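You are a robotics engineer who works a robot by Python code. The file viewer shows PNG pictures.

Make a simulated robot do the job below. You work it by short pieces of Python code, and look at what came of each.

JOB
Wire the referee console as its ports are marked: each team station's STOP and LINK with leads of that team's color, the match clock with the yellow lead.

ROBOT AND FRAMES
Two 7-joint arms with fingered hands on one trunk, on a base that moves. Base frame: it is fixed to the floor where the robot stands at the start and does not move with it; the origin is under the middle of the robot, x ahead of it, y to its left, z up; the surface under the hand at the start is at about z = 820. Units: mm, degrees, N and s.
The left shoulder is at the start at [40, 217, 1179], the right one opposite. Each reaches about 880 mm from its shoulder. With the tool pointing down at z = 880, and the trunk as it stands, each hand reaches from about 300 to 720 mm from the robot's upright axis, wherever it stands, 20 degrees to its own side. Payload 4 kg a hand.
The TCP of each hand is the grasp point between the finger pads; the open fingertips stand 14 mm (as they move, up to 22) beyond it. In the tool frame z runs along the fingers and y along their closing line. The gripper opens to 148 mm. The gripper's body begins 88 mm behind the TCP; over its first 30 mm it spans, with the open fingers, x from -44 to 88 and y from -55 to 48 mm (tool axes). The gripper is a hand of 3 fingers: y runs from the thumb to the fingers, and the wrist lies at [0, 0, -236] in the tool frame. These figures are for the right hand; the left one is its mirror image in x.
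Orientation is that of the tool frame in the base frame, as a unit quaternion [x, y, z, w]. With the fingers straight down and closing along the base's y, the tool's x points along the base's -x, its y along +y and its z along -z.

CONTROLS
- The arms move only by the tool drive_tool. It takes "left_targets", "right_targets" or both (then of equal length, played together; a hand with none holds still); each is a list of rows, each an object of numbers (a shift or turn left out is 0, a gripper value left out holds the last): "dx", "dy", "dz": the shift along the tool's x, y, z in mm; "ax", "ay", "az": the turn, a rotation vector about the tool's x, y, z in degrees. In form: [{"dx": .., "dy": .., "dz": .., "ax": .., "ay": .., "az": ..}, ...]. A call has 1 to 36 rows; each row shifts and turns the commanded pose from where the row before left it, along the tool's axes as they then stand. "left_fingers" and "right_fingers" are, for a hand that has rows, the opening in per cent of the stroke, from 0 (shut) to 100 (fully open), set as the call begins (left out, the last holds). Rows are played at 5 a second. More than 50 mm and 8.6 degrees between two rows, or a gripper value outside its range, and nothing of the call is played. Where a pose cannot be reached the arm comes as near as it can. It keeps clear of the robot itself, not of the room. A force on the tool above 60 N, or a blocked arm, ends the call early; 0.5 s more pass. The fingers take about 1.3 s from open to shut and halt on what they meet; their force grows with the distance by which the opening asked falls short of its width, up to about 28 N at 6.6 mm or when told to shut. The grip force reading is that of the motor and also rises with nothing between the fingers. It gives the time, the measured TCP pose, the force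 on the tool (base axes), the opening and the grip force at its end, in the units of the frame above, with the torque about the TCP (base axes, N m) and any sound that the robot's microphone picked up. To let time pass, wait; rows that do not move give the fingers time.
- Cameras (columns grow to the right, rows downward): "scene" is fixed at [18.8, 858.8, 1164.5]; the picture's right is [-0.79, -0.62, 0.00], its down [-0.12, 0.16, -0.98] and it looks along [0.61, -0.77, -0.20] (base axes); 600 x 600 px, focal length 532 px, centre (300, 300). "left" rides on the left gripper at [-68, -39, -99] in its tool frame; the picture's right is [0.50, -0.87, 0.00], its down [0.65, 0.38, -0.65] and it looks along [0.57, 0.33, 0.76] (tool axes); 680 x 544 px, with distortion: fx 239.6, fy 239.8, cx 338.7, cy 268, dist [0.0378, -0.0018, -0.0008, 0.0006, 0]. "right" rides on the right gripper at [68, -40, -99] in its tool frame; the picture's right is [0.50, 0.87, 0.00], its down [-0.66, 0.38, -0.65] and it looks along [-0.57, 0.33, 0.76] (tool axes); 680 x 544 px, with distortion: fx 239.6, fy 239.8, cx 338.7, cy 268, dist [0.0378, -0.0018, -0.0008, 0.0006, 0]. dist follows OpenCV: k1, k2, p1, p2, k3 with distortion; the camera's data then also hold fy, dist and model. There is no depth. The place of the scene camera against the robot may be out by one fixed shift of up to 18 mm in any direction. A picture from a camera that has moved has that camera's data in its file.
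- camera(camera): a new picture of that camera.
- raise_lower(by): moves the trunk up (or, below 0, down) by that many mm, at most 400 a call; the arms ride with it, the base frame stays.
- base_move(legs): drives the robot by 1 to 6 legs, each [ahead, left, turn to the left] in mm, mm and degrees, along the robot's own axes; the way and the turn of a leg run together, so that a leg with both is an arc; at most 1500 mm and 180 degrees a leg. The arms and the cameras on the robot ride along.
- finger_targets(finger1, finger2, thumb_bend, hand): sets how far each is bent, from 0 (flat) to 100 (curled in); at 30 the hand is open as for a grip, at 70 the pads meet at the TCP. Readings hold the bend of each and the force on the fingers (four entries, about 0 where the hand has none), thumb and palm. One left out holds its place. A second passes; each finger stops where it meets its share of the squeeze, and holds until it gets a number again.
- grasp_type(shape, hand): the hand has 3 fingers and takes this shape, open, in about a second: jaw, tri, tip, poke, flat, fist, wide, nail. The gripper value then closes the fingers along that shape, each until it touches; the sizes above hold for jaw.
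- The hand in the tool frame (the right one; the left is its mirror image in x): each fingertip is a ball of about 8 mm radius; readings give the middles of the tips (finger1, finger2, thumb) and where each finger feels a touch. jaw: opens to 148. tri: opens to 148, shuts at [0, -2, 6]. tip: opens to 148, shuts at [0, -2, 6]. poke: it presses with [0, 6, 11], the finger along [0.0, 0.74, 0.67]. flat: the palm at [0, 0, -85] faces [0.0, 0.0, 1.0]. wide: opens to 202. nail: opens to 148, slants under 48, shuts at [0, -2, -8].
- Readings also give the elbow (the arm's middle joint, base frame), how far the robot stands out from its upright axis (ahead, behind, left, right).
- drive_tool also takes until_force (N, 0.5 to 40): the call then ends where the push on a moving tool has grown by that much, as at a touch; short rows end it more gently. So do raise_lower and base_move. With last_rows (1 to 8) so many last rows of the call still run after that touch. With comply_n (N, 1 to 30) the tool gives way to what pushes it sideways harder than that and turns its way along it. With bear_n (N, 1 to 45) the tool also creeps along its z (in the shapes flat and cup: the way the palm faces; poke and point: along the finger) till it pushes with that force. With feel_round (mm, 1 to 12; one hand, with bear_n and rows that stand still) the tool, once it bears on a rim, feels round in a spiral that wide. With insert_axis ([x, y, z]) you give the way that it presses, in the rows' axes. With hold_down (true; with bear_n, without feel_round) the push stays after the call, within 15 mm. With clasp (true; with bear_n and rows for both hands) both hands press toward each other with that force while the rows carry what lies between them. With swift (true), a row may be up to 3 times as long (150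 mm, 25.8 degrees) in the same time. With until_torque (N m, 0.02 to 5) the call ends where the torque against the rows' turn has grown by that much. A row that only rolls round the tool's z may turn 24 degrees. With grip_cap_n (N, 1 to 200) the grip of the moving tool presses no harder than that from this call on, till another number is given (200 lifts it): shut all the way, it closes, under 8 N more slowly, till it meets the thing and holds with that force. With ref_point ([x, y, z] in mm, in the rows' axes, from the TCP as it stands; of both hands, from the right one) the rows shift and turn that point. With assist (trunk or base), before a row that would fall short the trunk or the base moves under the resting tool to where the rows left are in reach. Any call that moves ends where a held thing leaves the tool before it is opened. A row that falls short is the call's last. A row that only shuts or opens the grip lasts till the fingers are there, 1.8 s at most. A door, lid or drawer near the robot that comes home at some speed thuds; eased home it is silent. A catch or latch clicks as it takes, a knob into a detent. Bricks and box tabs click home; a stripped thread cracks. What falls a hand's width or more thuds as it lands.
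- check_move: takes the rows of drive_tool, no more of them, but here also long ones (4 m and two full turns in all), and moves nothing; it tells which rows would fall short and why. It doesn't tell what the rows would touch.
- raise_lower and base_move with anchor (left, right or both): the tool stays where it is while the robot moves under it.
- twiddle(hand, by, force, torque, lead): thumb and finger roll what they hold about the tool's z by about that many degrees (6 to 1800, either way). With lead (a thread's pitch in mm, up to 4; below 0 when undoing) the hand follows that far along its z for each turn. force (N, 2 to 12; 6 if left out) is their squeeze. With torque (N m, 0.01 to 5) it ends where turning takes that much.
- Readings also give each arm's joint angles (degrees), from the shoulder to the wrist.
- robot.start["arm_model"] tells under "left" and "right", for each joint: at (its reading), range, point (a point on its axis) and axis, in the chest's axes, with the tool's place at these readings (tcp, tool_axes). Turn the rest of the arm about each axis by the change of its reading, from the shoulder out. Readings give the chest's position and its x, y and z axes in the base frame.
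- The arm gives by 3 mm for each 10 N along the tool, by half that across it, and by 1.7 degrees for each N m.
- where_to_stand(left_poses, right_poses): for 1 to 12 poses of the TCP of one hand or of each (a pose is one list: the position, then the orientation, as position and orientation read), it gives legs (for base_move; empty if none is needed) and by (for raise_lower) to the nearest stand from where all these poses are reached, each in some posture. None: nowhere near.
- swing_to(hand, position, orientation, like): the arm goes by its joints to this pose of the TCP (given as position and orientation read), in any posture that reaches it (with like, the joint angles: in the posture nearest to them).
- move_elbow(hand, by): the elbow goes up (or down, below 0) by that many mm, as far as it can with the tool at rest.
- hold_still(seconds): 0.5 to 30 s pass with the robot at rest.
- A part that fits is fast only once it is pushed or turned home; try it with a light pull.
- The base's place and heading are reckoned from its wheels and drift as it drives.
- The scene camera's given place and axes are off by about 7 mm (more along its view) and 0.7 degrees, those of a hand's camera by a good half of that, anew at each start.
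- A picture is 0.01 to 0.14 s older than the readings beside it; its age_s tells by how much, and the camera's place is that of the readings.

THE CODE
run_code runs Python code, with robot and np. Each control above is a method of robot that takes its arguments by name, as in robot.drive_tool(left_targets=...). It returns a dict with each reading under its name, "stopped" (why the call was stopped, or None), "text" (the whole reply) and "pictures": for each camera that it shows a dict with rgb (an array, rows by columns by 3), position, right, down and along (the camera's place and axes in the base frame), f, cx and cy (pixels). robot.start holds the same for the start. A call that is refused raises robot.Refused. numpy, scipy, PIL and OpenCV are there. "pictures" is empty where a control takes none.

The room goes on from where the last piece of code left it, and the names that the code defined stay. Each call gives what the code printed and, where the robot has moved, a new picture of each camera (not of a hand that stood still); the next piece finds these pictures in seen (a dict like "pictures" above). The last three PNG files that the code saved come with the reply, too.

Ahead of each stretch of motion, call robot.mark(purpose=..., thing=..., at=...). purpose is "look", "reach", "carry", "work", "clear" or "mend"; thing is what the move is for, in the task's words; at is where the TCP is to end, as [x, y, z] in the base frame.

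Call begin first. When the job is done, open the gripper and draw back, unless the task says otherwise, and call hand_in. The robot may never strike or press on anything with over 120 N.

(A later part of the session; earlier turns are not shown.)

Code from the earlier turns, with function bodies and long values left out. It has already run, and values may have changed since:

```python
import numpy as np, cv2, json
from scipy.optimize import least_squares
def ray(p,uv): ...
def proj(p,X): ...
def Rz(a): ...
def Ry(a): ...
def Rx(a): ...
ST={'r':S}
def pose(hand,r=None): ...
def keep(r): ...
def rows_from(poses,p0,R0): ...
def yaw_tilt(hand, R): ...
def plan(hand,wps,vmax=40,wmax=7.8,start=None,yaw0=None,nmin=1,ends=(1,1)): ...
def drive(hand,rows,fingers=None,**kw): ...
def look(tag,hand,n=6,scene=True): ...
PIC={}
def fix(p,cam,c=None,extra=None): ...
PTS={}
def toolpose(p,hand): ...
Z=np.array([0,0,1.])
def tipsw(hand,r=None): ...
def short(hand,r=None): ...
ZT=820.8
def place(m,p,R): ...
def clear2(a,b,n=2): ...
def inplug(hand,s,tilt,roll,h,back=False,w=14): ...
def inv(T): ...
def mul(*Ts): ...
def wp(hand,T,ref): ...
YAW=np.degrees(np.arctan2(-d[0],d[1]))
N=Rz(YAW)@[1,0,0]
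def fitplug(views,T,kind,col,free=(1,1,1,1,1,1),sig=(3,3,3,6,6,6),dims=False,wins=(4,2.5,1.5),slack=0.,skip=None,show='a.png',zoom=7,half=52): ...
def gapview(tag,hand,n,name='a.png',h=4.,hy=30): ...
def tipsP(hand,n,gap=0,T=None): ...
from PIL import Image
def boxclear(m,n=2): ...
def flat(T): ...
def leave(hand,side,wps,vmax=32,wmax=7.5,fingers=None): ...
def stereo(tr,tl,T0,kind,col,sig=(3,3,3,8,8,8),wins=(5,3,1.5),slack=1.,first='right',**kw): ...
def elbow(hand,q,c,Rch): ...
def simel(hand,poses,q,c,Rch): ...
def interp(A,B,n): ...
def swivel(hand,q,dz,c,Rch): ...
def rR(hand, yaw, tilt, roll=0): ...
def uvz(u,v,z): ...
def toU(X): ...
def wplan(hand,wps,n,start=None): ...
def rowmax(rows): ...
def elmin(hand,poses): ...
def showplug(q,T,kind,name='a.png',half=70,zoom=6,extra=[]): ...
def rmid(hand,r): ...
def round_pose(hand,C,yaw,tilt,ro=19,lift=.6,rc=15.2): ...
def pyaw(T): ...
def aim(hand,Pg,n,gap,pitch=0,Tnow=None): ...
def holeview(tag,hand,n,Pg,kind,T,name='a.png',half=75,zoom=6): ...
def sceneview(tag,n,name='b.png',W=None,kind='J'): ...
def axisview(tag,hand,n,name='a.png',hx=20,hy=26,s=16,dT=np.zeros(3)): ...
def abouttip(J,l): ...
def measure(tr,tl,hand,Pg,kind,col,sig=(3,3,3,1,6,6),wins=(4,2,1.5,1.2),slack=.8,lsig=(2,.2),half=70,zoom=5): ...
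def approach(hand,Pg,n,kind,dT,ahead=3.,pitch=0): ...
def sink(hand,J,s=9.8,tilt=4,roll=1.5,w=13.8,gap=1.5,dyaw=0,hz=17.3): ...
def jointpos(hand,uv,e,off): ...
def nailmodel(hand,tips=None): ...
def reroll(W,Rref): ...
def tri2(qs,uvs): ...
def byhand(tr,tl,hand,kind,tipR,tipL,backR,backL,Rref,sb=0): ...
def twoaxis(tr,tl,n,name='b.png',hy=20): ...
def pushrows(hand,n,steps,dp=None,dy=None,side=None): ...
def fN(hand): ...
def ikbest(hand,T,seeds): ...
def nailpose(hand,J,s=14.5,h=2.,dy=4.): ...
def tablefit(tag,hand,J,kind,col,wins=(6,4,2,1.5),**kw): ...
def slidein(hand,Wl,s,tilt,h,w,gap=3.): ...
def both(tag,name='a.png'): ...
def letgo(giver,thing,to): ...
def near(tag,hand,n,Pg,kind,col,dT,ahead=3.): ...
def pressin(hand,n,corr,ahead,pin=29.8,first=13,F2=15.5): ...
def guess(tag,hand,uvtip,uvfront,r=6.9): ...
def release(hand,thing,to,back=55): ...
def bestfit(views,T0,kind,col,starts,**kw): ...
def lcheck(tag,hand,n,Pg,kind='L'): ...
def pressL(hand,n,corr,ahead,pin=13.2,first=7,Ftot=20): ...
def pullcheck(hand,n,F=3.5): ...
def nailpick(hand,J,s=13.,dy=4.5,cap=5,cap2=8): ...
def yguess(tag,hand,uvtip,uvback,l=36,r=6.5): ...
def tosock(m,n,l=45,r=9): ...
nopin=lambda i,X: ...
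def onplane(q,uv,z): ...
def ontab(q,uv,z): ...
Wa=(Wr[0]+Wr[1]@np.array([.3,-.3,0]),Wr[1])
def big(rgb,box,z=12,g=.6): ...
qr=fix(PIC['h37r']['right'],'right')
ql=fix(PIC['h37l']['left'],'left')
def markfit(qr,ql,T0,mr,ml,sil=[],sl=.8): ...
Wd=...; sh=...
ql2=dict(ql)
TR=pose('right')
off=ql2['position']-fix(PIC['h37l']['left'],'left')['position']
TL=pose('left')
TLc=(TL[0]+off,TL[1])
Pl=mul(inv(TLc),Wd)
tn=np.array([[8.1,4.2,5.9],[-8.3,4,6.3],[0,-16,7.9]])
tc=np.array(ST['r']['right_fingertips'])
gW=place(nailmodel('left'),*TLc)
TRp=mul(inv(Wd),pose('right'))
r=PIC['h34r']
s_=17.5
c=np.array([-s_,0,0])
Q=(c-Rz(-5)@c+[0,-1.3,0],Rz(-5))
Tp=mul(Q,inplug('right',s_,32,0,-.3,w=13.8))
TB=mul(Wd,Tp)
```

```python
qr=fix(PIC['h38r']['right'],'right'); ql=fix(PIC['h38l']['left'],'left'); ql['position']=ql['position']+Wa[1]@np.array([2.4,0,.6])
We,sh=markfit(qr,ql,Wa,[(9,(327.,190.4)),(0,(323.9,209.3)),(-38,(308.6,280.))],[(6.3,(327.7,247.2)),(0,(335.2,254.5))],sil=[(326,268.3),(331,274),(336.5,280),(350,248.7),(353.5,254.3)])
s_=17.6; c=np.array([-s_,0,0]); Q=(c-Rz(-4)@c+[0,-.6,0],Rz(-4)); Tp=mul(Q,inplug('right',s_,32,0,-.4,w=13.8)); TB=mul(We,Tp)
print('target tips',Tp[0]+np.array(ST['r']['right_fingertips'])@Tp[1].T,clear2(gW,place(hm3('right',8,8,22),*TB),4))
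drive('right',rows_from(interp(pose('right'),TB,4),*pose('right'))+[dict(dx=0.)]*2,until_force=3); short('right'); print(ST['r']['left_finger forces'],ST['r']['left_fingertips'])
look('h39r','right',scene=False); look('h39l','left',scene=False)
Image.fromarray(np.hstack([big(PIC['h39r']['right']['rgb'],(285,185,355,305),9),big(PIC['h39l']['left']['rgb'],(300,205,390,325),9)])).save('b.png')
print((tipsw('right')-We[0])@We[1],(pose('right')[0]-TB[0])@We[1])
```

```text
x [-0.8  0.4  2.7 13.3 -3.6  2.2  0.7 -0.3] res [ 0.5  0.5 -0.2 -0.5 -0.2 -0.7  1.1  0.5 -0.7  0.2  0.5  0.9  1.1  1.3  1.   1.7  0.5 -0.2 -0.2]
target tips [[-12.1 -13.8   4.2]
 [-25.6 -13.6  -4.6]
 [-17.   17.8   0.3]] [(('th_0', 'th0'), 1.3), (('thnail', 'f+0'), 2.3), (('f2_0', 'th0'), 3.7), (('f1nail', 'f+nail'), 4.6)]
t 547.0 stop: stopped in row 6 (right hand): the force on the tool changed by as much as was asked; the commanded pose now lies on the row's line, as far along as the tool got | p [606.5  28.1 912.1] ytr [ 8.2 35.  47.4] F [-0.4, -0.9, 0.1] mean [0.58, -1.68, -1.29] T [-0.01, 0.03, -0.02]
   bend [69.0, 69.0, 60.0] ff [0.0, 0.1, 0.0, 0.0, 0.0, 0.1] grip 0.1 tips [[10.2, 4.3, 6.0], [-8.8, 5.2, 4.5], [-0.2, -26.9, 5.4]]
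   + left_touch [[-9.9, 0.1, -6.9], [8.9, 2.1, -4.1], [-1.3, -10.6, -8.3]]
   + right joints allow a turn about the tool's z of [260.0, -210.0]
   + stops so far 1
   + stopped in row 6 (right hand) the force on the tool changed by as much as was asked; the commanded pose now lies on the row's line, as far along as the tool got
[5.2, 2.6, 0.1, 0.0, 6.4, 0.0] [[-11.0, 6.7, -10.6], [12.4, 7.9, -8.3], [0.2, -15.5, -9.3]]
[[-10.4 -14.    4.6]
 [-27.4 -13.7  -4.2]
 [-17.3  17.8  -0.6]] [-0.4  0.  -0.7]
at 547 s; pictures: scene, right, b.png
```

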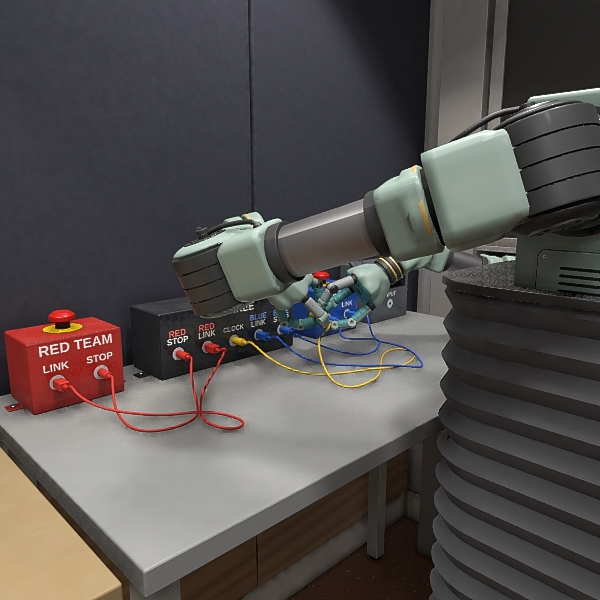

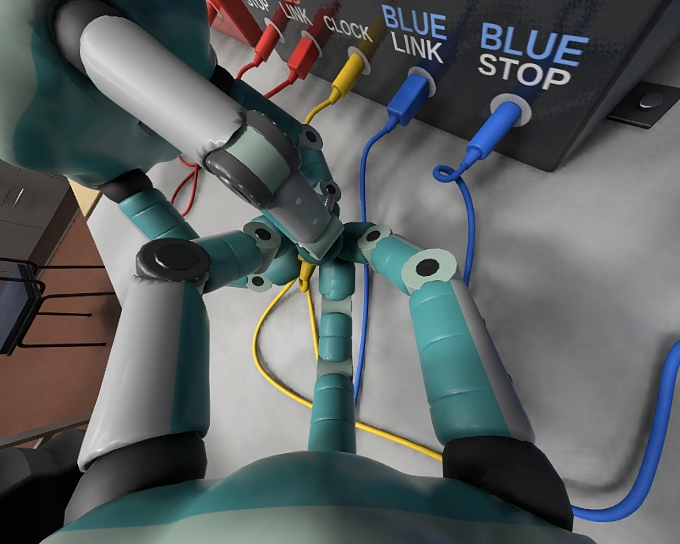

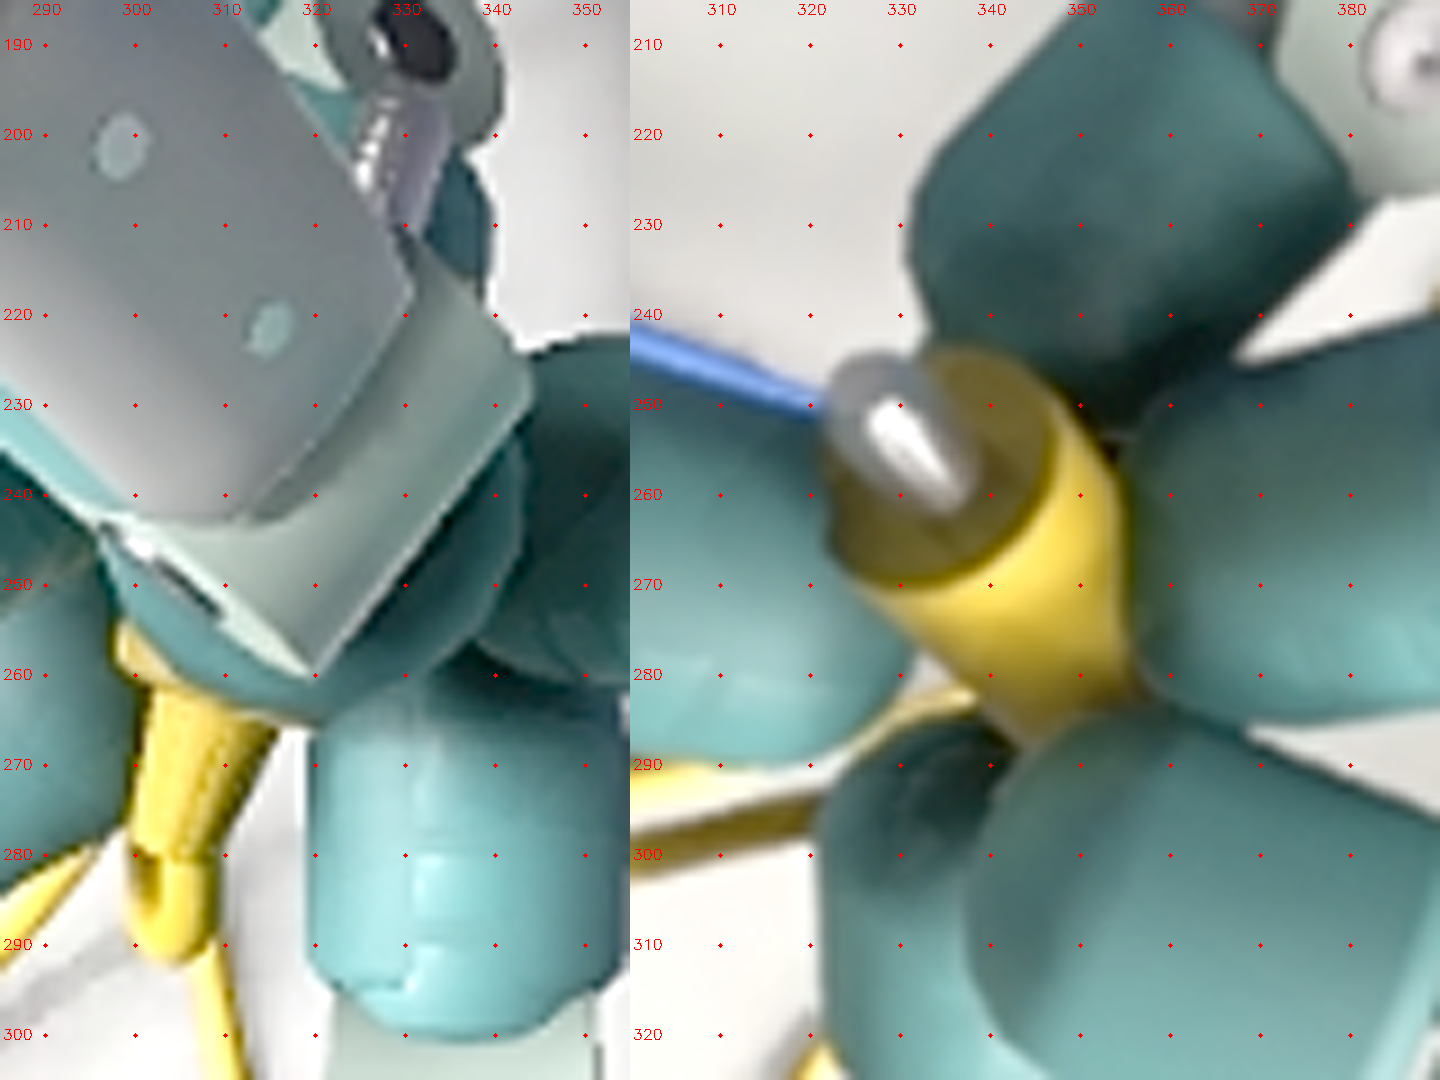

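```python
qr=fix(PIC['h39r']['right'],'right'); ql=fix(PIC['h39l']['left'],'left'); ql['position']=ql['position']+Wa[1]@np.array([2.4,0,.6])
Wf,sh=markfit(qr,ql,Wa,[(9,(331.,194.3)),(-29,(308.8,262.8)),(-38,(304.3,280.3))],[(6.3,(327.3,249.7)),(0,(334.7,257))],sil=[(326,271.3),(332,277),(338,282.5),(349,250.5),(353,256)])
tp=(tipsw('right')-Wf[0])@Wf[1]; TRp=mul(inv(Wf),pose('right')); print('tips',tp,'nominal',TRp[0]+tn@TRp[1].T,np.array(yaw_tilt('right',TRp[1])))
ql2=dict(ql); ql2['position']=ql['position']-sh
Image.fromarray(np.hstack([showplug(qr,Wf,'C',None,half=52,zoom=7),showplug(ql2,Wf,'C',None,half=52,zoom=7)])).save('a.png')
print(toU(np.array(ST['r']['right_elbow'])))
```

```text
x [ 0.1  1.8  1.3 15.9 -3.5  1.5  1.   0.1] res [ 0.2  0.1  0.2  0.6 -0.4 -1.3  0.9  0.8 -0.9 -0.1  0.8  0.9  0.8  1.   1.   1.1  0.8  0.1 -0.2]
tips [[-12.3 -14.6   6.2]
 [-29.1 -13.6  -2.7]
 [-17.7  17.4   0.9]] nominal [[-14.1 -14.3   5.1]
 [-27.6 -12.5  -3.9]
 [-17.4   6.4  -1. ]] [-6.7 32.1 -0.5]
[ 328.6 -270.2  980.3]
at 547 s; pictures: a.png
```

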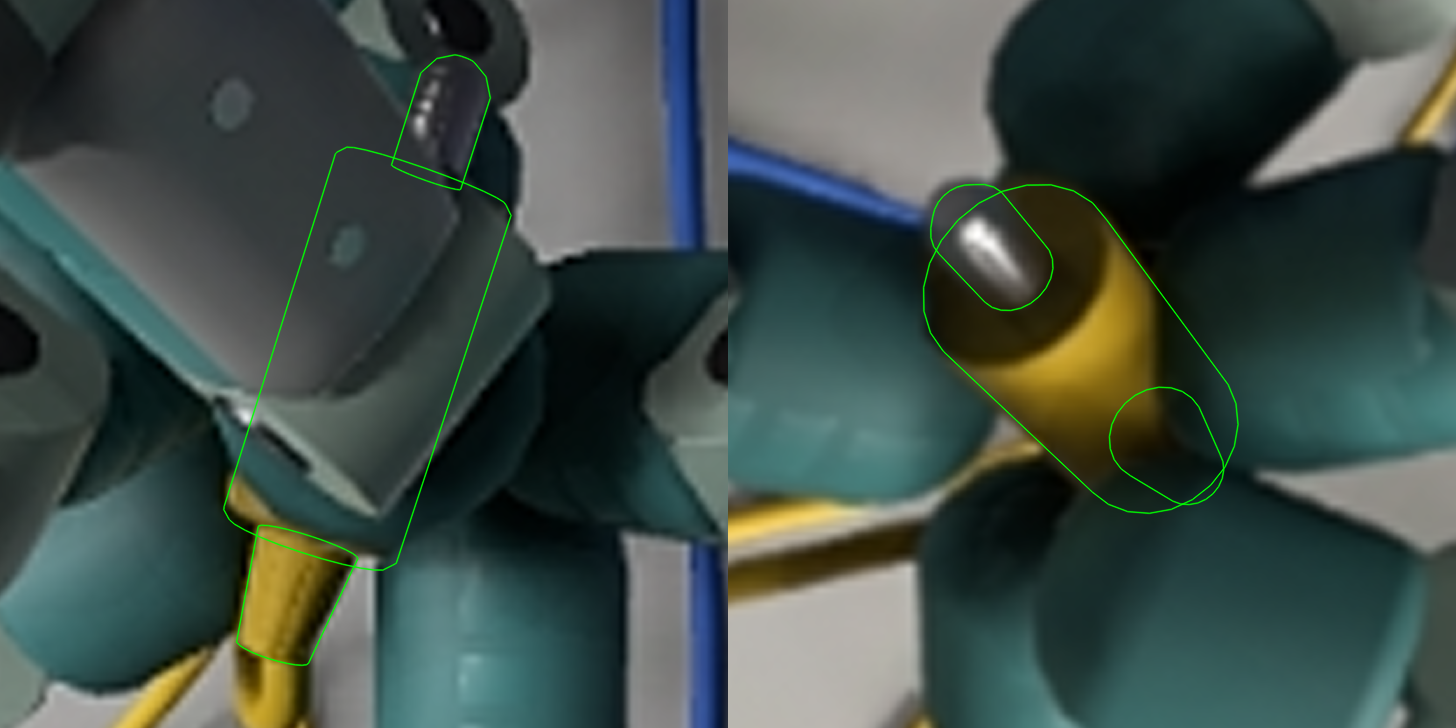

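```python
s_=17.3; c=np.array([-s_,0,0]); Q=(c-Rz(-3.5)@c+[0,.8,0],Rz(-3.5)); Tp=mul(Q,inplug('right',s_,32,0,-.3,w=13.8)); TB=mul(Wf,Tp)
print('target tips',Tp[0]+tn@Tp[1].T,'move',Tp[0]-TRp[0])
drive('right',rows_from(interp(pose('right'),TB,3),*pose('right'))+[dict(dx=0.)]*2,until_force=3.5); short('right'); print(ST['r']['left_finger forces'],ST['r']['left_fingertips'])
look('h40r','right',scene=False); look('h40l','left',scene=False)
Image.fromarray(np.hstack([big(PIC['h40r']['right']['rgb'],(290,190,360,310),9),big(PIC['h40l']['left']['rgb'],(300,205,390,325),9)])).save('b.png')
print((tipsw('right')-Wf[0])@Wf[1],(pose('right')[0]-TB[0])@Wf[1])
```

```text
target tips [[-11.4 -12.3   4.3]
 [-25.1 -11.2  -4.7]
 [-16.    8.2  -1.7]] move [ 2.3  1.4 -0.7]
t 548.8 stop: None | p [607.6  29.6 913.6] ytr [12.8 38.3 47.4] F [-0.1, -1.2, -1.4] mean [0.49, -1.56, -0.93] T [-0.05, 0.01, 0.0]
   bend [69.0, 69.0, 60.0] ff [0.1, 1.9, 0.0, 0.1, 0.0, 0.0] grip 0.6 tips [[9.1, 5.3, 5.8], [-8.0, 4.7, 5.9], [-0.2, -26.9, 5.4]]
   + left_touch [[-10.0, 0.8, -7.0], [8.7, 2.1, -3.1], [-1.7, -10.6, -7.5]]
   + right_touch [None, [-8.0, -1.5, 5.6], None]
   + right joints allow a turn about the tool's z of [270.0, -210.0]
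   + stops so far 1
[4.1, 2.9, 0.0, 0.1, 6.0, 0.0] [[-11.0, 6.7, -10.6], [12.4, 7.9, -8.3], [0.3, -16.2, -8.4]]
[[-11.5 -13.1   5.7]
 [-25.9 -11.6  -3.5]
 [-17.6  19.6   1. ]] [-0.8  0.4  0.7]
at 549 s; pictures: scene, b.png
```

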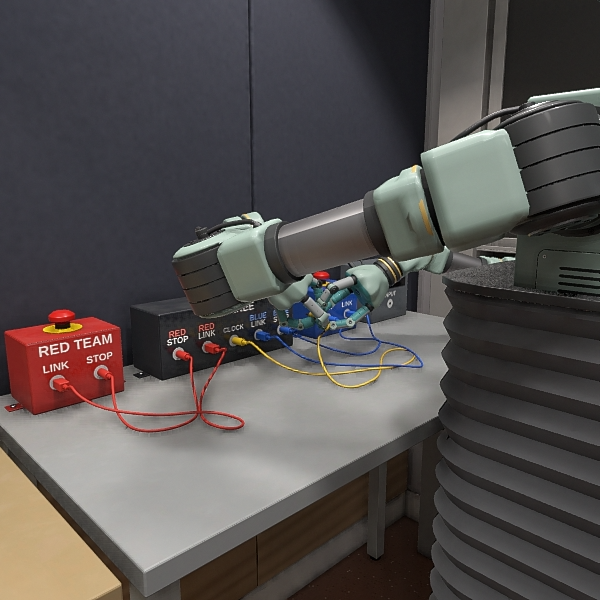

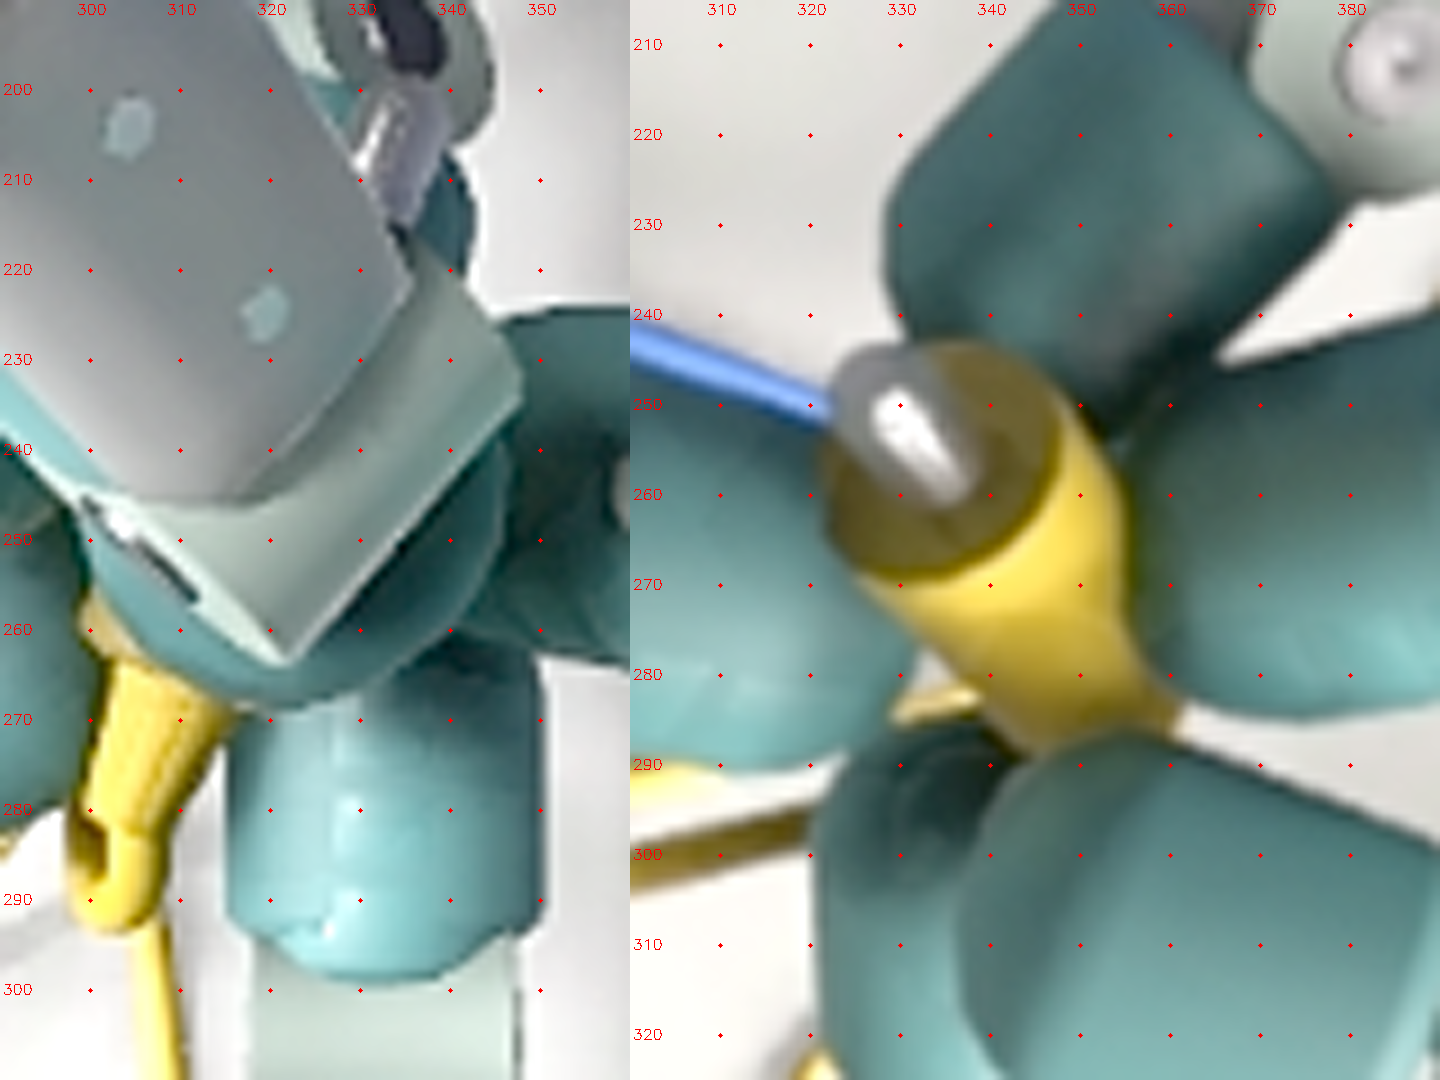

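```python
keep(robot.finger_targets(thumb_bend=75,hand='right')); short('right'); print(ST['r']['left_finger forces'],ST['r']['left_fingertips'])
look('h41r','right',scene=False); look('h41l','left',scene=False)
Image.fromarray(np.hstack([big(PIC['h41r']['right']['rgb'],(290,190,360,310),9),big(PIC['h41l']['left']['rgb'],(300,205,390,325),9)])).save('b.png')
print((tipsw('right')-Wf[0])@Wf[1])
```

```text
t 549.9 stop: None | p [607.6  30.6 916.1] ytr [13.1 38.4 47.5] F [-3.0, 0.1, 2.0] mean [-1.64, 0.07, 1.69] T [0.0, -0.04, 0.02]
   bend [68.0, 67.0, 69.0] ff [6.2, 10.2, 0.0, 0.0, 19.2, 0.0] grip 18.0 tips [[9.1, 6.9, 6.9], [-9.0, 6.6, 7.7], [-0.2, -16.4, 9.0]]
   + left_touch [[-10.2, 1.1, -5.0], [8.5, 2.5, -2.6], [0.0, -11.9, -8.4]]
   + right_touch [[9.4, 2.3, 12.4], [-9.0, 2.1, 6.8], [0.2, -11.8, 9.0]]
   + stops so far 1
[4.7, 3.1, 0.1, 0.0, 7.0, 0.0] [[-12.2, 6.6, -10.6], [10.3, 7.8, -9.6], [0.3, -16.2, -8.4]]
[[-10.5 -12.2   5.7]
 [-25.4 -11.   -4.6]
 [-15.9  11.5  -1.1]]
at 550 s; pictures: scene, right, b.png
```

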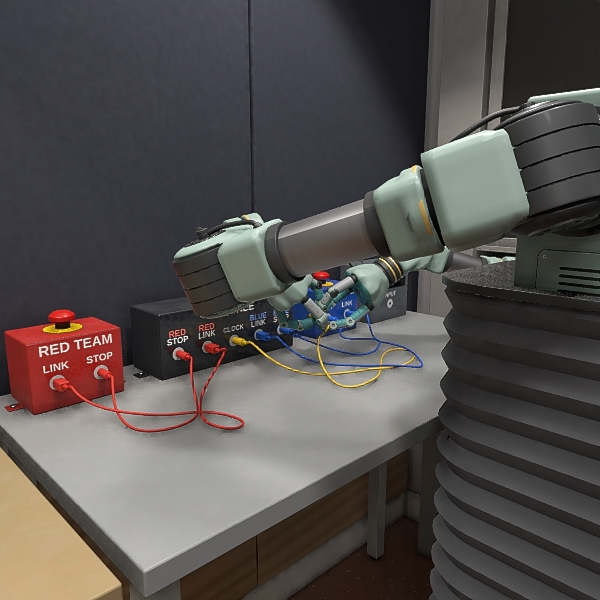

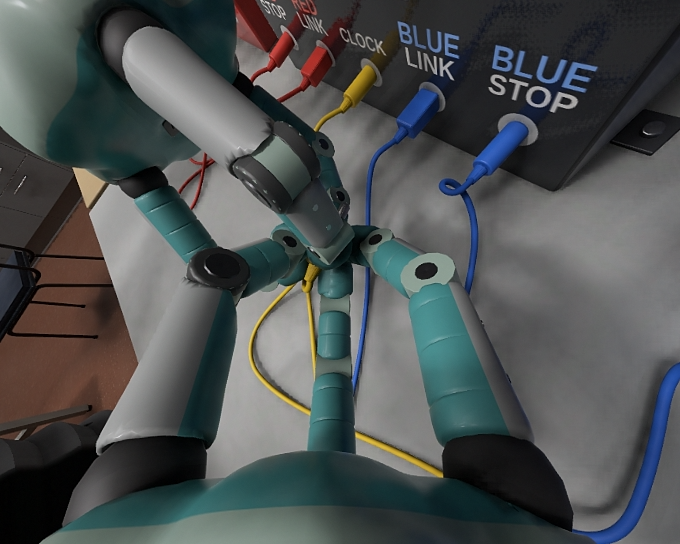

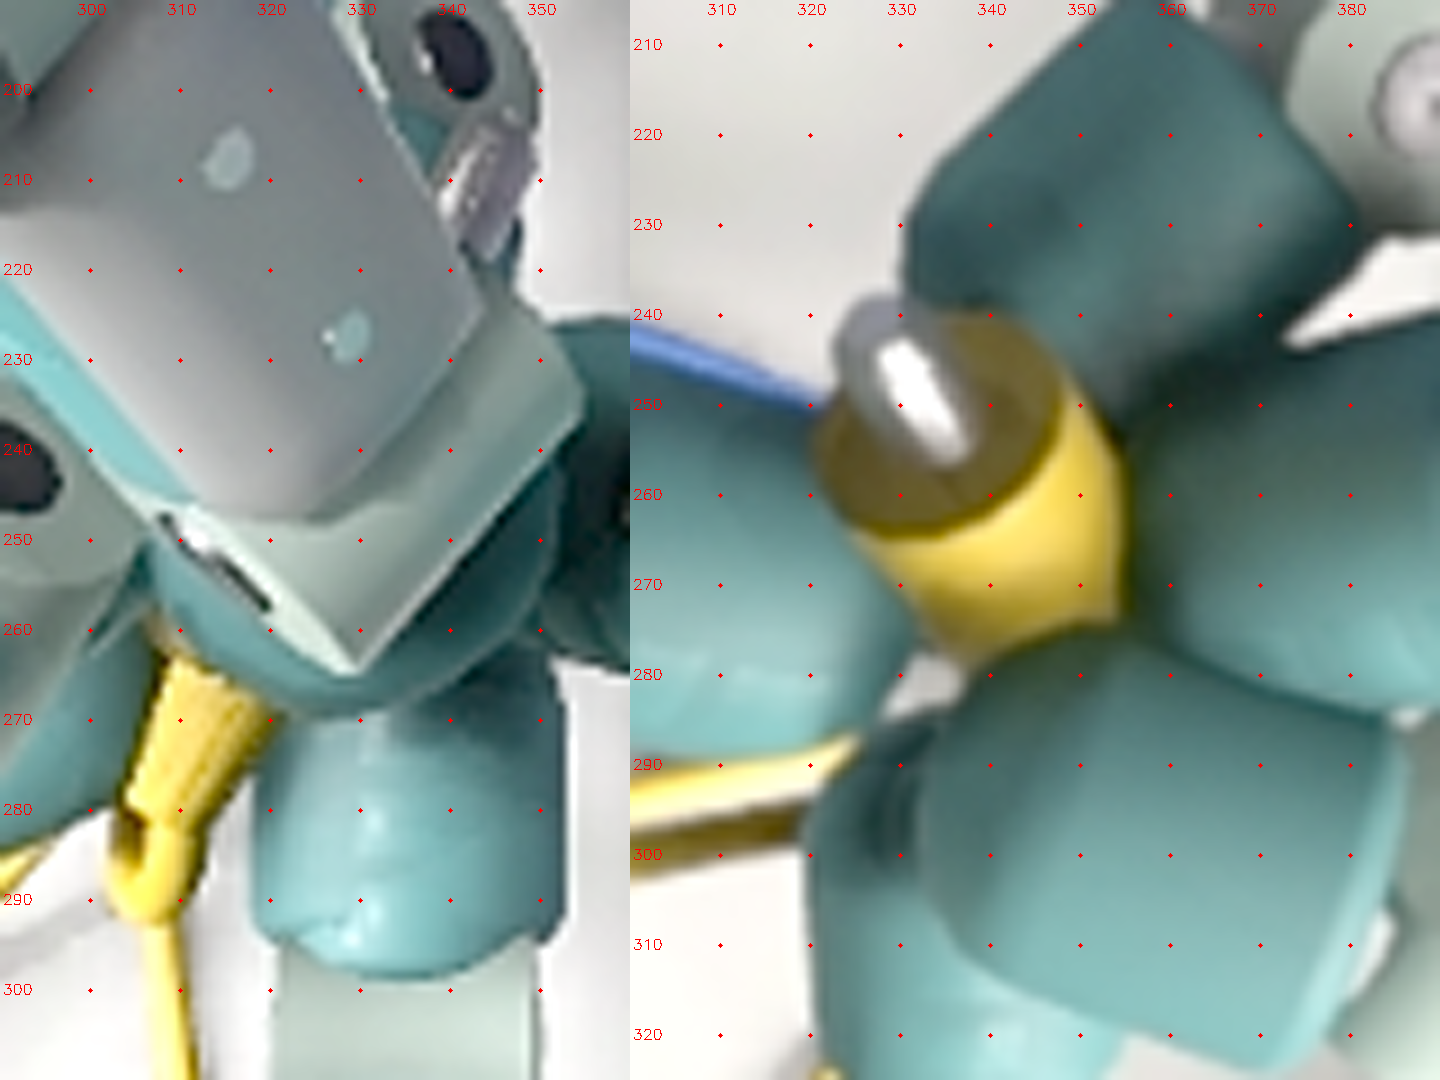

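```python
letgo('left','second plug of the yellow lead',uvz(605,-70,945))
short('right')
both('y2')
```

```text
giver grip 0.0
t 553.8 stop: None | p [608.4  30.1 914.1] ytr [12.9 38.6 47.4] F [0.4, -0.6, -0.7] mean None T [0.01, 0.0, 0.01]
   bend [67.0, 66.0, 69.0] ff [12.1, 7.5, 0.1, 0.1, 18.1, 0.0] grip 18.6 tips [[10.1, 7.3, 7.4], [-15.8, 4.2, 6.6], [-0.2, -14.3, 9.1]]
   + right_touch [[9.9, 2.3, 13.8], [-10.9, 1.0, 7.5], [0.3, -9.6, 9.8]]
   + left joints allow a turn about the tool's z of [110.0, -230.0]
   + stops so far 1
at 554 s; pictures: scene, left, a.png
```

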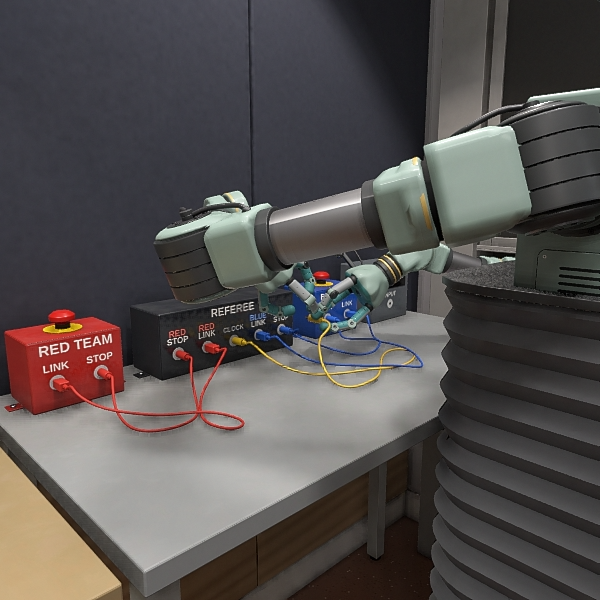

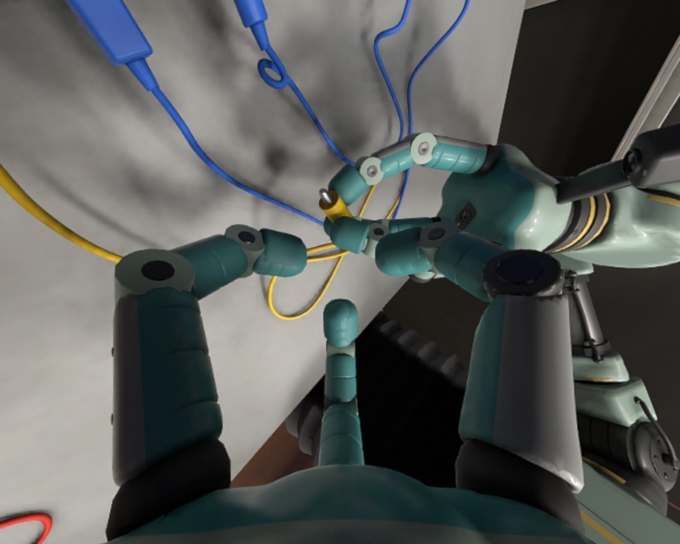

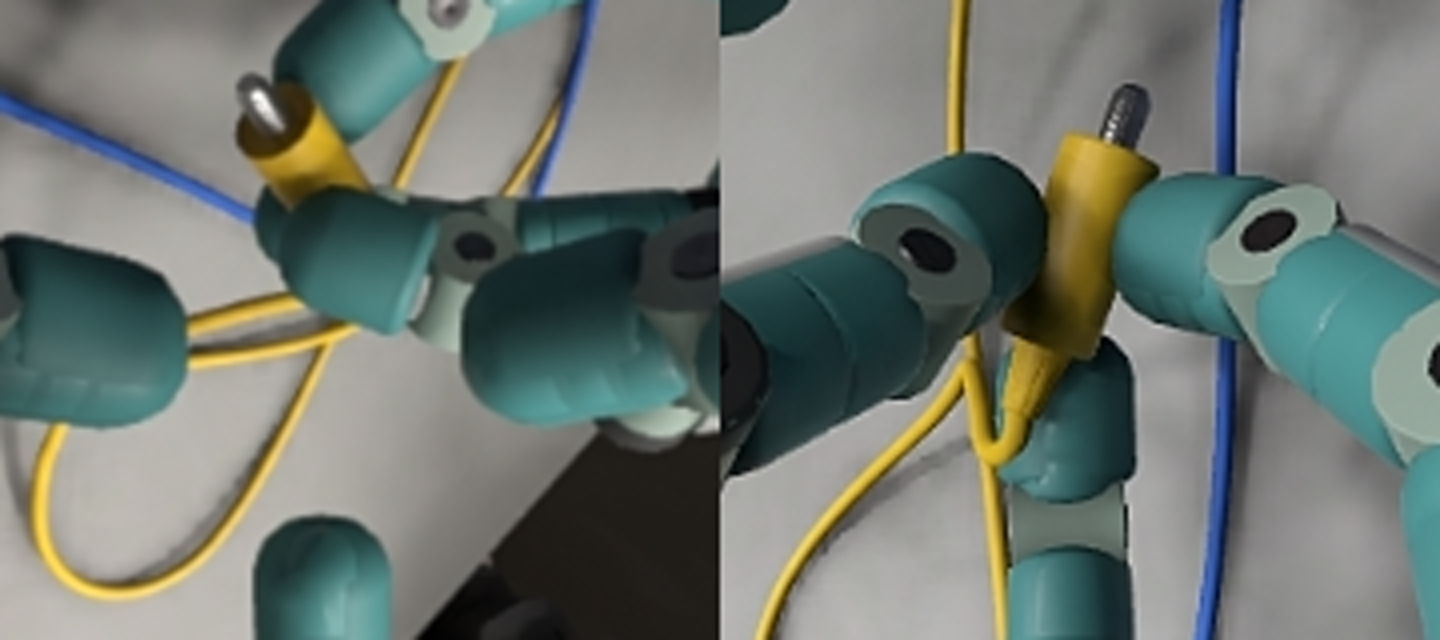

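```python
qr=fix(PIC['y2r']['right'],'right'); ql=fix(PIC['y2l']['left'],'left'); ql['position']=ql['position']+Wa[1]@np.array([1.5,0,.6])
Wg=bestfit([qr,ql],Wf,'C',3,[(x,y,z,a,b) for x,y,z,a,b in((0,0,0,0,0),(0,0,-2,6,0),(0,0,-3,10,0),(1,-1,-4,14,0),(0,1,-2,6,3),(0,-1,-2,6,-4),(2,-2,-3,10,-4),(2,0,-3,10,0))],free=(1,1,1,0,1,1),sig=(2,2,2,1,6,5),wins=(3,2),slack=1.)
Wg=fitplug([qr,ql],Wg,'C',3,free=(1,1,1,0,1,1),sig=(2,2,2,1,6,5),wins=(2,1.5,1.2),slack=1.)
TR=pose('right'); PB=mul(inv(TR),Wg); PB=reroll(PB,inv(inplug('right',18,35,0,0))[1]); Wg=mul(TR,PB)
print(PB[0],'hand in plug',np.array(yaw_tilt('right',inv(PB)[1])),'tips',(tipsw('right')-Wg[0])@Wg[1],'touch',(np.array(ST['r']['right_touch'])-PB[0])@PB[1])
r=keep(robot.hold_still(seconds=2)); short('right'); both('y3','b.png')
```

```text
[(99, '1.0'), (53, '0.87'), (52, '0.88'), (56, '0.92'), (60, '0.98'), (54, '0.98'), (67, '1.14'), (64, '1.19')]
fit n [57, 29] rms px 0.78 d [-0.2 -0.  -0.5 -0.  -5.8  1.1] +- [0.2 0.2 0.6 0.  0.8 0.3] shift [[1.1 1.8 0.3]]
[15.1 -4.8 17.3] hand in plug [ 5.2 33.   0.2] tips [[ -8.4 -12.9   5.5]
 [-30.8 -11.8  -7.9]
 [-18.1   7.9  -1.4]] touch [[ -5.6  -7.6   0.1]
 [-26.5  -8.2  -6. ]
 [-16.8   3.3  -1.8]]
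t 555.8 stop: None | p [608.4  30.1 914.1] ytr [12.9 38.6 47.4] F [0.4, 0.3, 0.2] mean [-0.04, 0.04, -0.5] T [-0.01, 0.0, 0.03]
   bend [67.0, 66.0, 69.0] ff [12.2, 7.5, 0.0, 0.0, 18.2, 0.0] grip 19.0 tips [[10.1, 7.3, 7.4], [-15.8, 4.2, 6.6], [-0.2, -14.3, 9.1]]
   + right_touch [[10.2, 1.9, 13.3], [-11.0, 1.0, 7.1], [0.1, -10.4, 8.5]]
   + stops so far 1
at 556 s; pictures: scene, a.png, b.png
```

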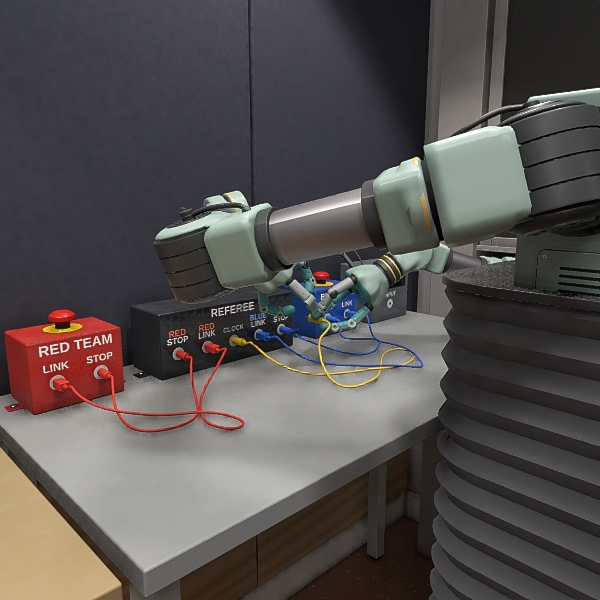

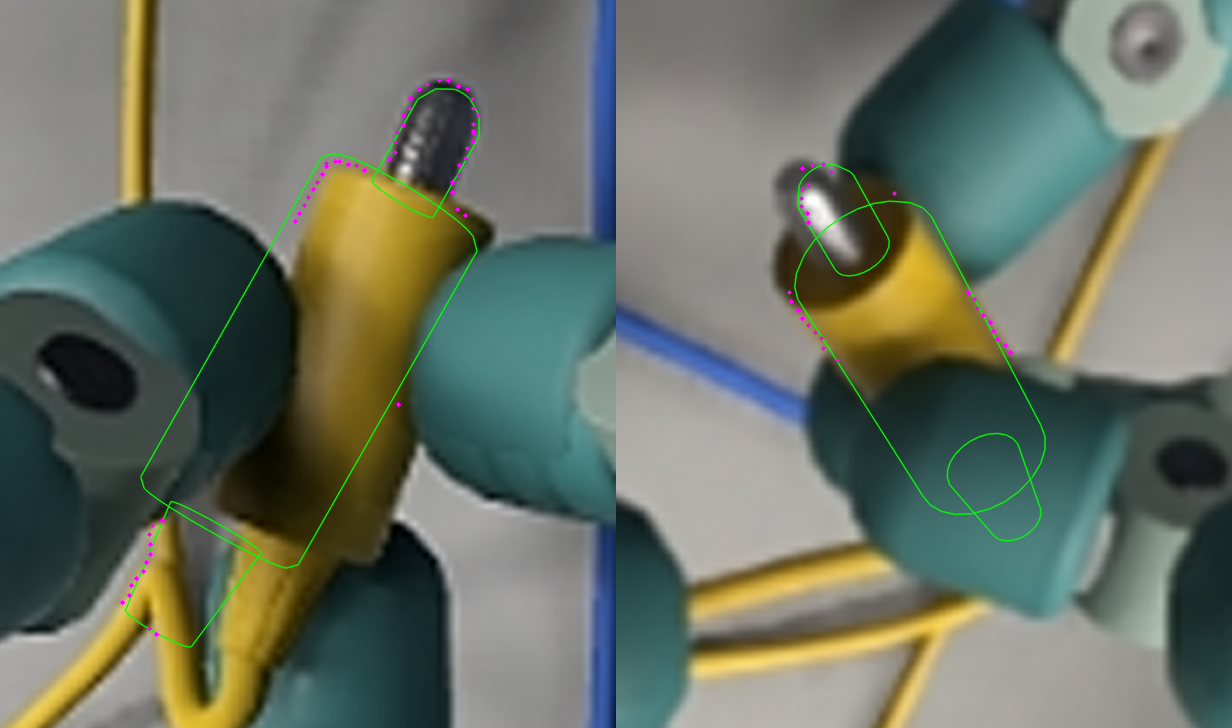

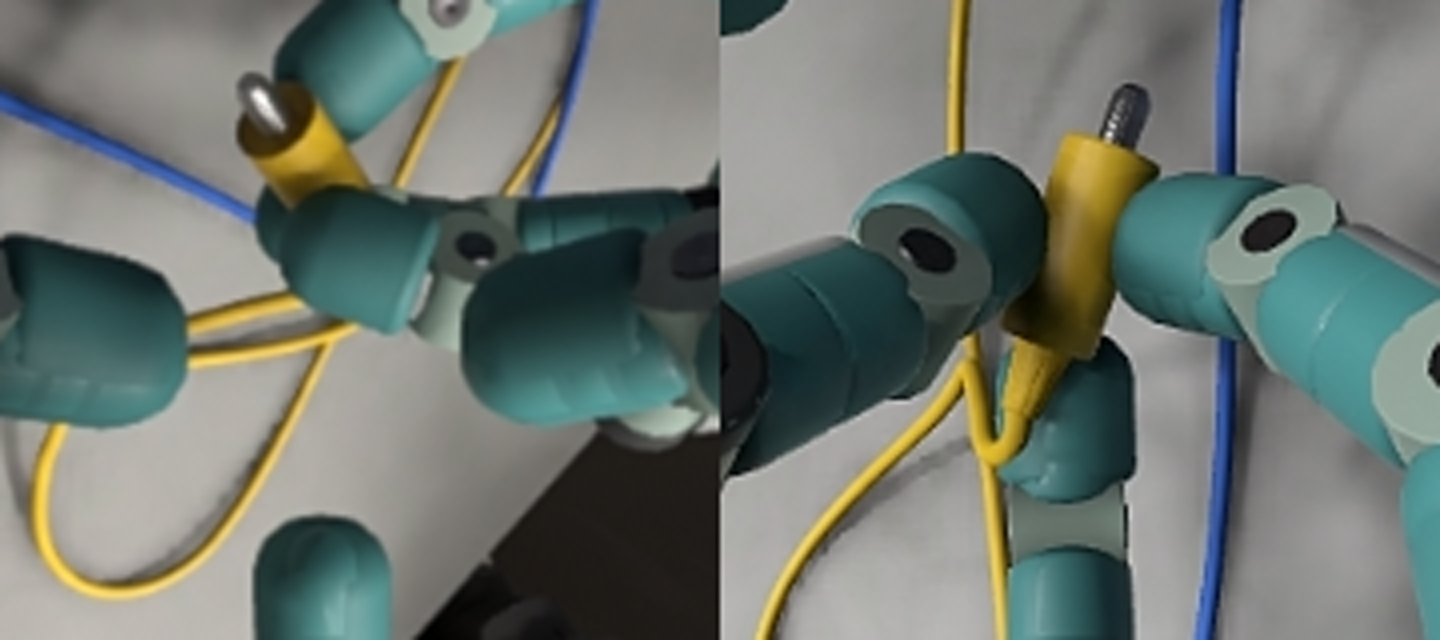

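```python
qr=fix(PIC['y3r']['right'],'right'); ql=fix(PIC['y3l']['left'],'left'); ql['position']=ql['position']+Wa[1]@np.array([1.5,0,.6])
Wg,sh=markfit(qr,ql,Wf,[(9,(343.5,201)),(0,(338.3,218)),(-29,(321.8,265.8)),(-38,(314.8,283))],[(6.3,(323.5,192.5)),(0,(328.8,200.5))],sil=[(323.8,211.3),(330.8,220),(342.5,201.3),(350.5,214.5)],sl=1.3)
ql2=dict(ql); ql2['position']=ql['position']-sh
Wg=fitplug([qr,ql2],Wg,'C',3,free=(1,1,1,0,1,1),sig=(2,2,2,1,6,5),wins=(2,1.5,1.2),slack=1.)
TR=pose('right'); PB=mul(inv(TR),Wg); PB=reroll(PB,inv(inplug('right',18,35,0,0))[1]); Wg=mul(TR,PB)
print(PB[0],'hand in plug',np.array(yaw_tilt('right',inv(PB)[1])),'tips',(tipsw('right')-Wg[0])@Wg[1],'touch',(np.array(ST['r']['right_touch'])-PB[0])@PB[1])
```

```text
x [ 1.9 -4.8 -3.6  1.7  1.6 -0.1 -0.2 -0.5] res [ 0.3  0.5 -0.1 -0.7 -1.   1.2  0.8 -1.   0.5  0.7 -0.4 -0.9 -0.3 -0.6 -0.2 -0.5 -0.  -0.1 -0.2  0.1]
fit n [68, 39] rms px 0.39 d [ 0.2  0.1 -0.5  0.   1.5 -0.5] +- [0.1 0.1 0.5 0.  0.4 0.2] shift [[ 0.7 -0.2  0.5]]
[14.2 -3.3 20.6] hand in plug [-4.8 35.3  0. ] tips [[-11.8  -9.7   8.4]
 [-33.   -4.8  -5.9]
 [-17.4  12.4   1.1]] touch [[ -7.8  -4.6   3.6]
 [-28.6  -2.   -3.5]
 [-17.8   8.6   1.7]]
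at 556 s; pictures: a.png
```

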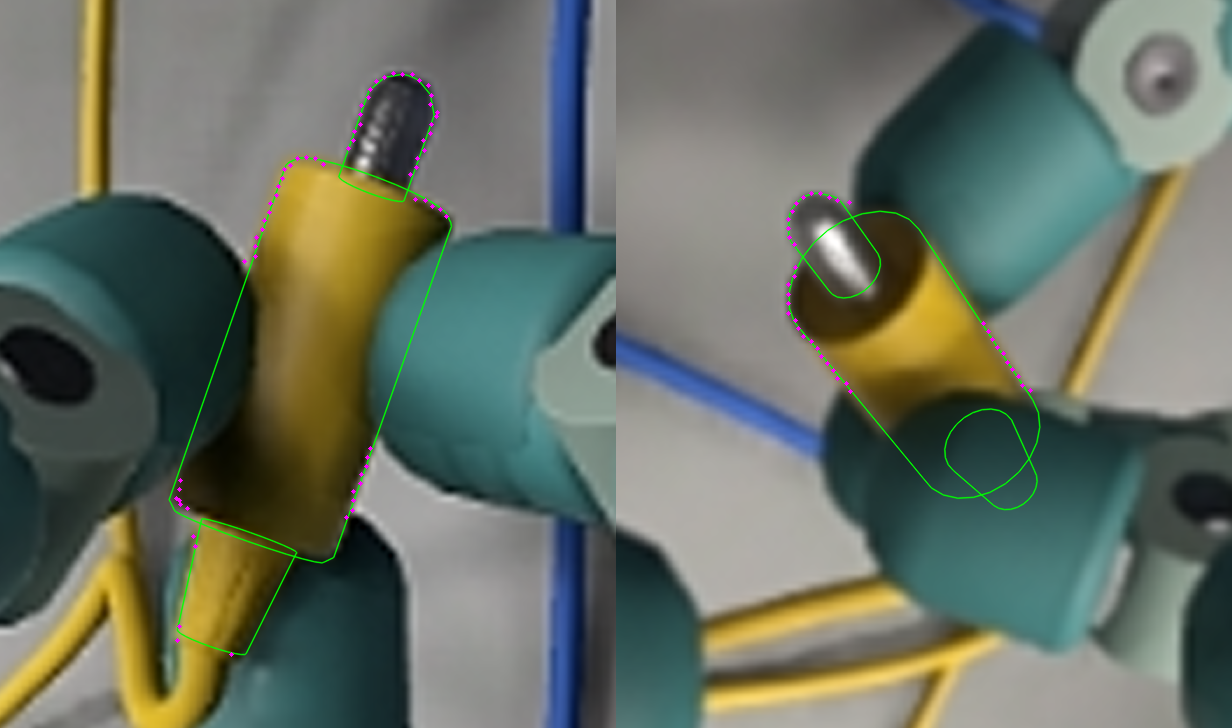

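```python
tb=hm3('right',12.5,16,14.3); gl0=nailmodel('left')
for ro in(25,15,5):
    Tf=mul((PTS['CK'],Rz(YAW)@Rx(ro)),inv(PB)); m=place(tb,*Tf); T1=(Tf[0]-19*N,Tf[1]); y1=wp('right',T1,0)
    wr=[(uvz(615,-60,935),2,37,36),(uvz(640,-230,910),-8,36,ro+5),wp('right',(T1[0]-15*N+8*Z,T1[1]),0),y1]
    pr,_=plan('right',wr,26,7); e=elmin('right',pr+[(Tf[0]+6*N,Tf[1])]); print(ro,np.array(y1[1:]),boxclear(m,1),'table',round((m[0][:,2]-m[0][:,3]).min()-ZT,1),min(e[0]),e[0][-1],e[1:],min(boxclear(place(tb,*a))[0] for a in pr))
for v_,yw_,tl,ro in((-70,-8,22,-42),(-110,-15,22,-45),(-140,-25,22,-45),(-150,-30,25,-50),(-170,-35,25,-50)):
    wl=[(uvz(595,40,950),5,5,-43),(uvz(600,v_,940),yw_,tl,ro)]; pl,_=plan('left',wl,26,7); e=elmin('left',pl); T_=pl[-1]
    cp=T_[0]+T_[1]@np.array([-68,-39,-99.]); d=T_[1].T@(PTS['CK']-cp); ax=np.array([[.5,-.87,0],[.65,.38,-.65],[.57,.33,.76]])@d
    print(v_,e[1:],'cam',toU(cp),'px',np.array([338.7,268])+240*ax[:2]/ax[2],'dist',np.linalg.norm(d).round(),boxclear(place(gl0,*T_),1),clear2(place(gl0,*T_),place(tb,*T1),1))
```

```text
25 [-13.   33.1  24.9] [(4.3, 'clk', 'f+nail')] table 28.0 -398 -356 (array([  56.,   52.,  -50.,   64., -112.,   64.,  -96.]), np.float64(0.0), 35) (23.3, 'clk', 'f+nail')
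15 [-12.6  34.   15. ] [(4.3, 'clk', 'f+nail')] table 29.1 -396 -358 (array([  58.,   53.,  -55.,   71., -125.,   65.,  -88.]), np.float64(0.0), 35) (23.3, 'clk', 'f+nail')
5 [-12.5  34.9   5. ] [(4.3, 'clk', 'f+nail')] table 29.7 -392 -356 (array([  60.,   52.,  -59.,   76., -138.,   68.,  -81.]), np.float64(0.0), 24) (23.3, 'clk', 'f+nail')
-70 (array([  72.,    4.,  -79.,   87., -145.,   65.,  -14.]), np.float64(0.0), 19) cam [ 626.2  -20.6 1053.2] px [412.   41.9] dist 342.0 [(89.1, 'blue', 'f1_0')] [(('th_1', 'palm'), 139.7)]
-110 (array([  71.,   -1.,  -77.,   78., -135.,   58.,  -26.]), np.float64(0.0), 22) cam [ 632.8  -58.4 1050.5] px [353.7  37.3] dist 310.0 [(81.5, 'blue', 'f1_2')] [(('th_0', 'palm'), 103.8)]
-140 (array([  72.,   -6.,  -75.,   65., -119.,   57.,  -49.]), np.float64(0.0), 17) cam [ 641.2  -94.9 1050.5] px [294.   23.9] dist 281.0 [(72.1, 'blue', 'f1_2')] [(('th_0', 'palm'), 76.5)]
-150 (array([  69.,   -7.,  -72.,   62., -113.,   53.,  -57.]), np.float64(0.0), 16) cam [ 643.2  -96.7 1046. ] px [264.9  43. ] dist 276.0 [(68.3, 'blue', 'f1_2')] [(('th_0', 'palm'), 72.1)]
-170 (array([  70.,  -12.,  -69.,   51., -107.,   57.,  -72.]), np.float64(0.0), 11) cam [ 647.7 -120.7 1046. ] px [228.7  47.8] dist 259.0 [(64.2, 'blue', 'f1_2')] [(('th_0', 'palm'), 53.8)]
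at 556 s; pictures: none, as the robot has not moved
```

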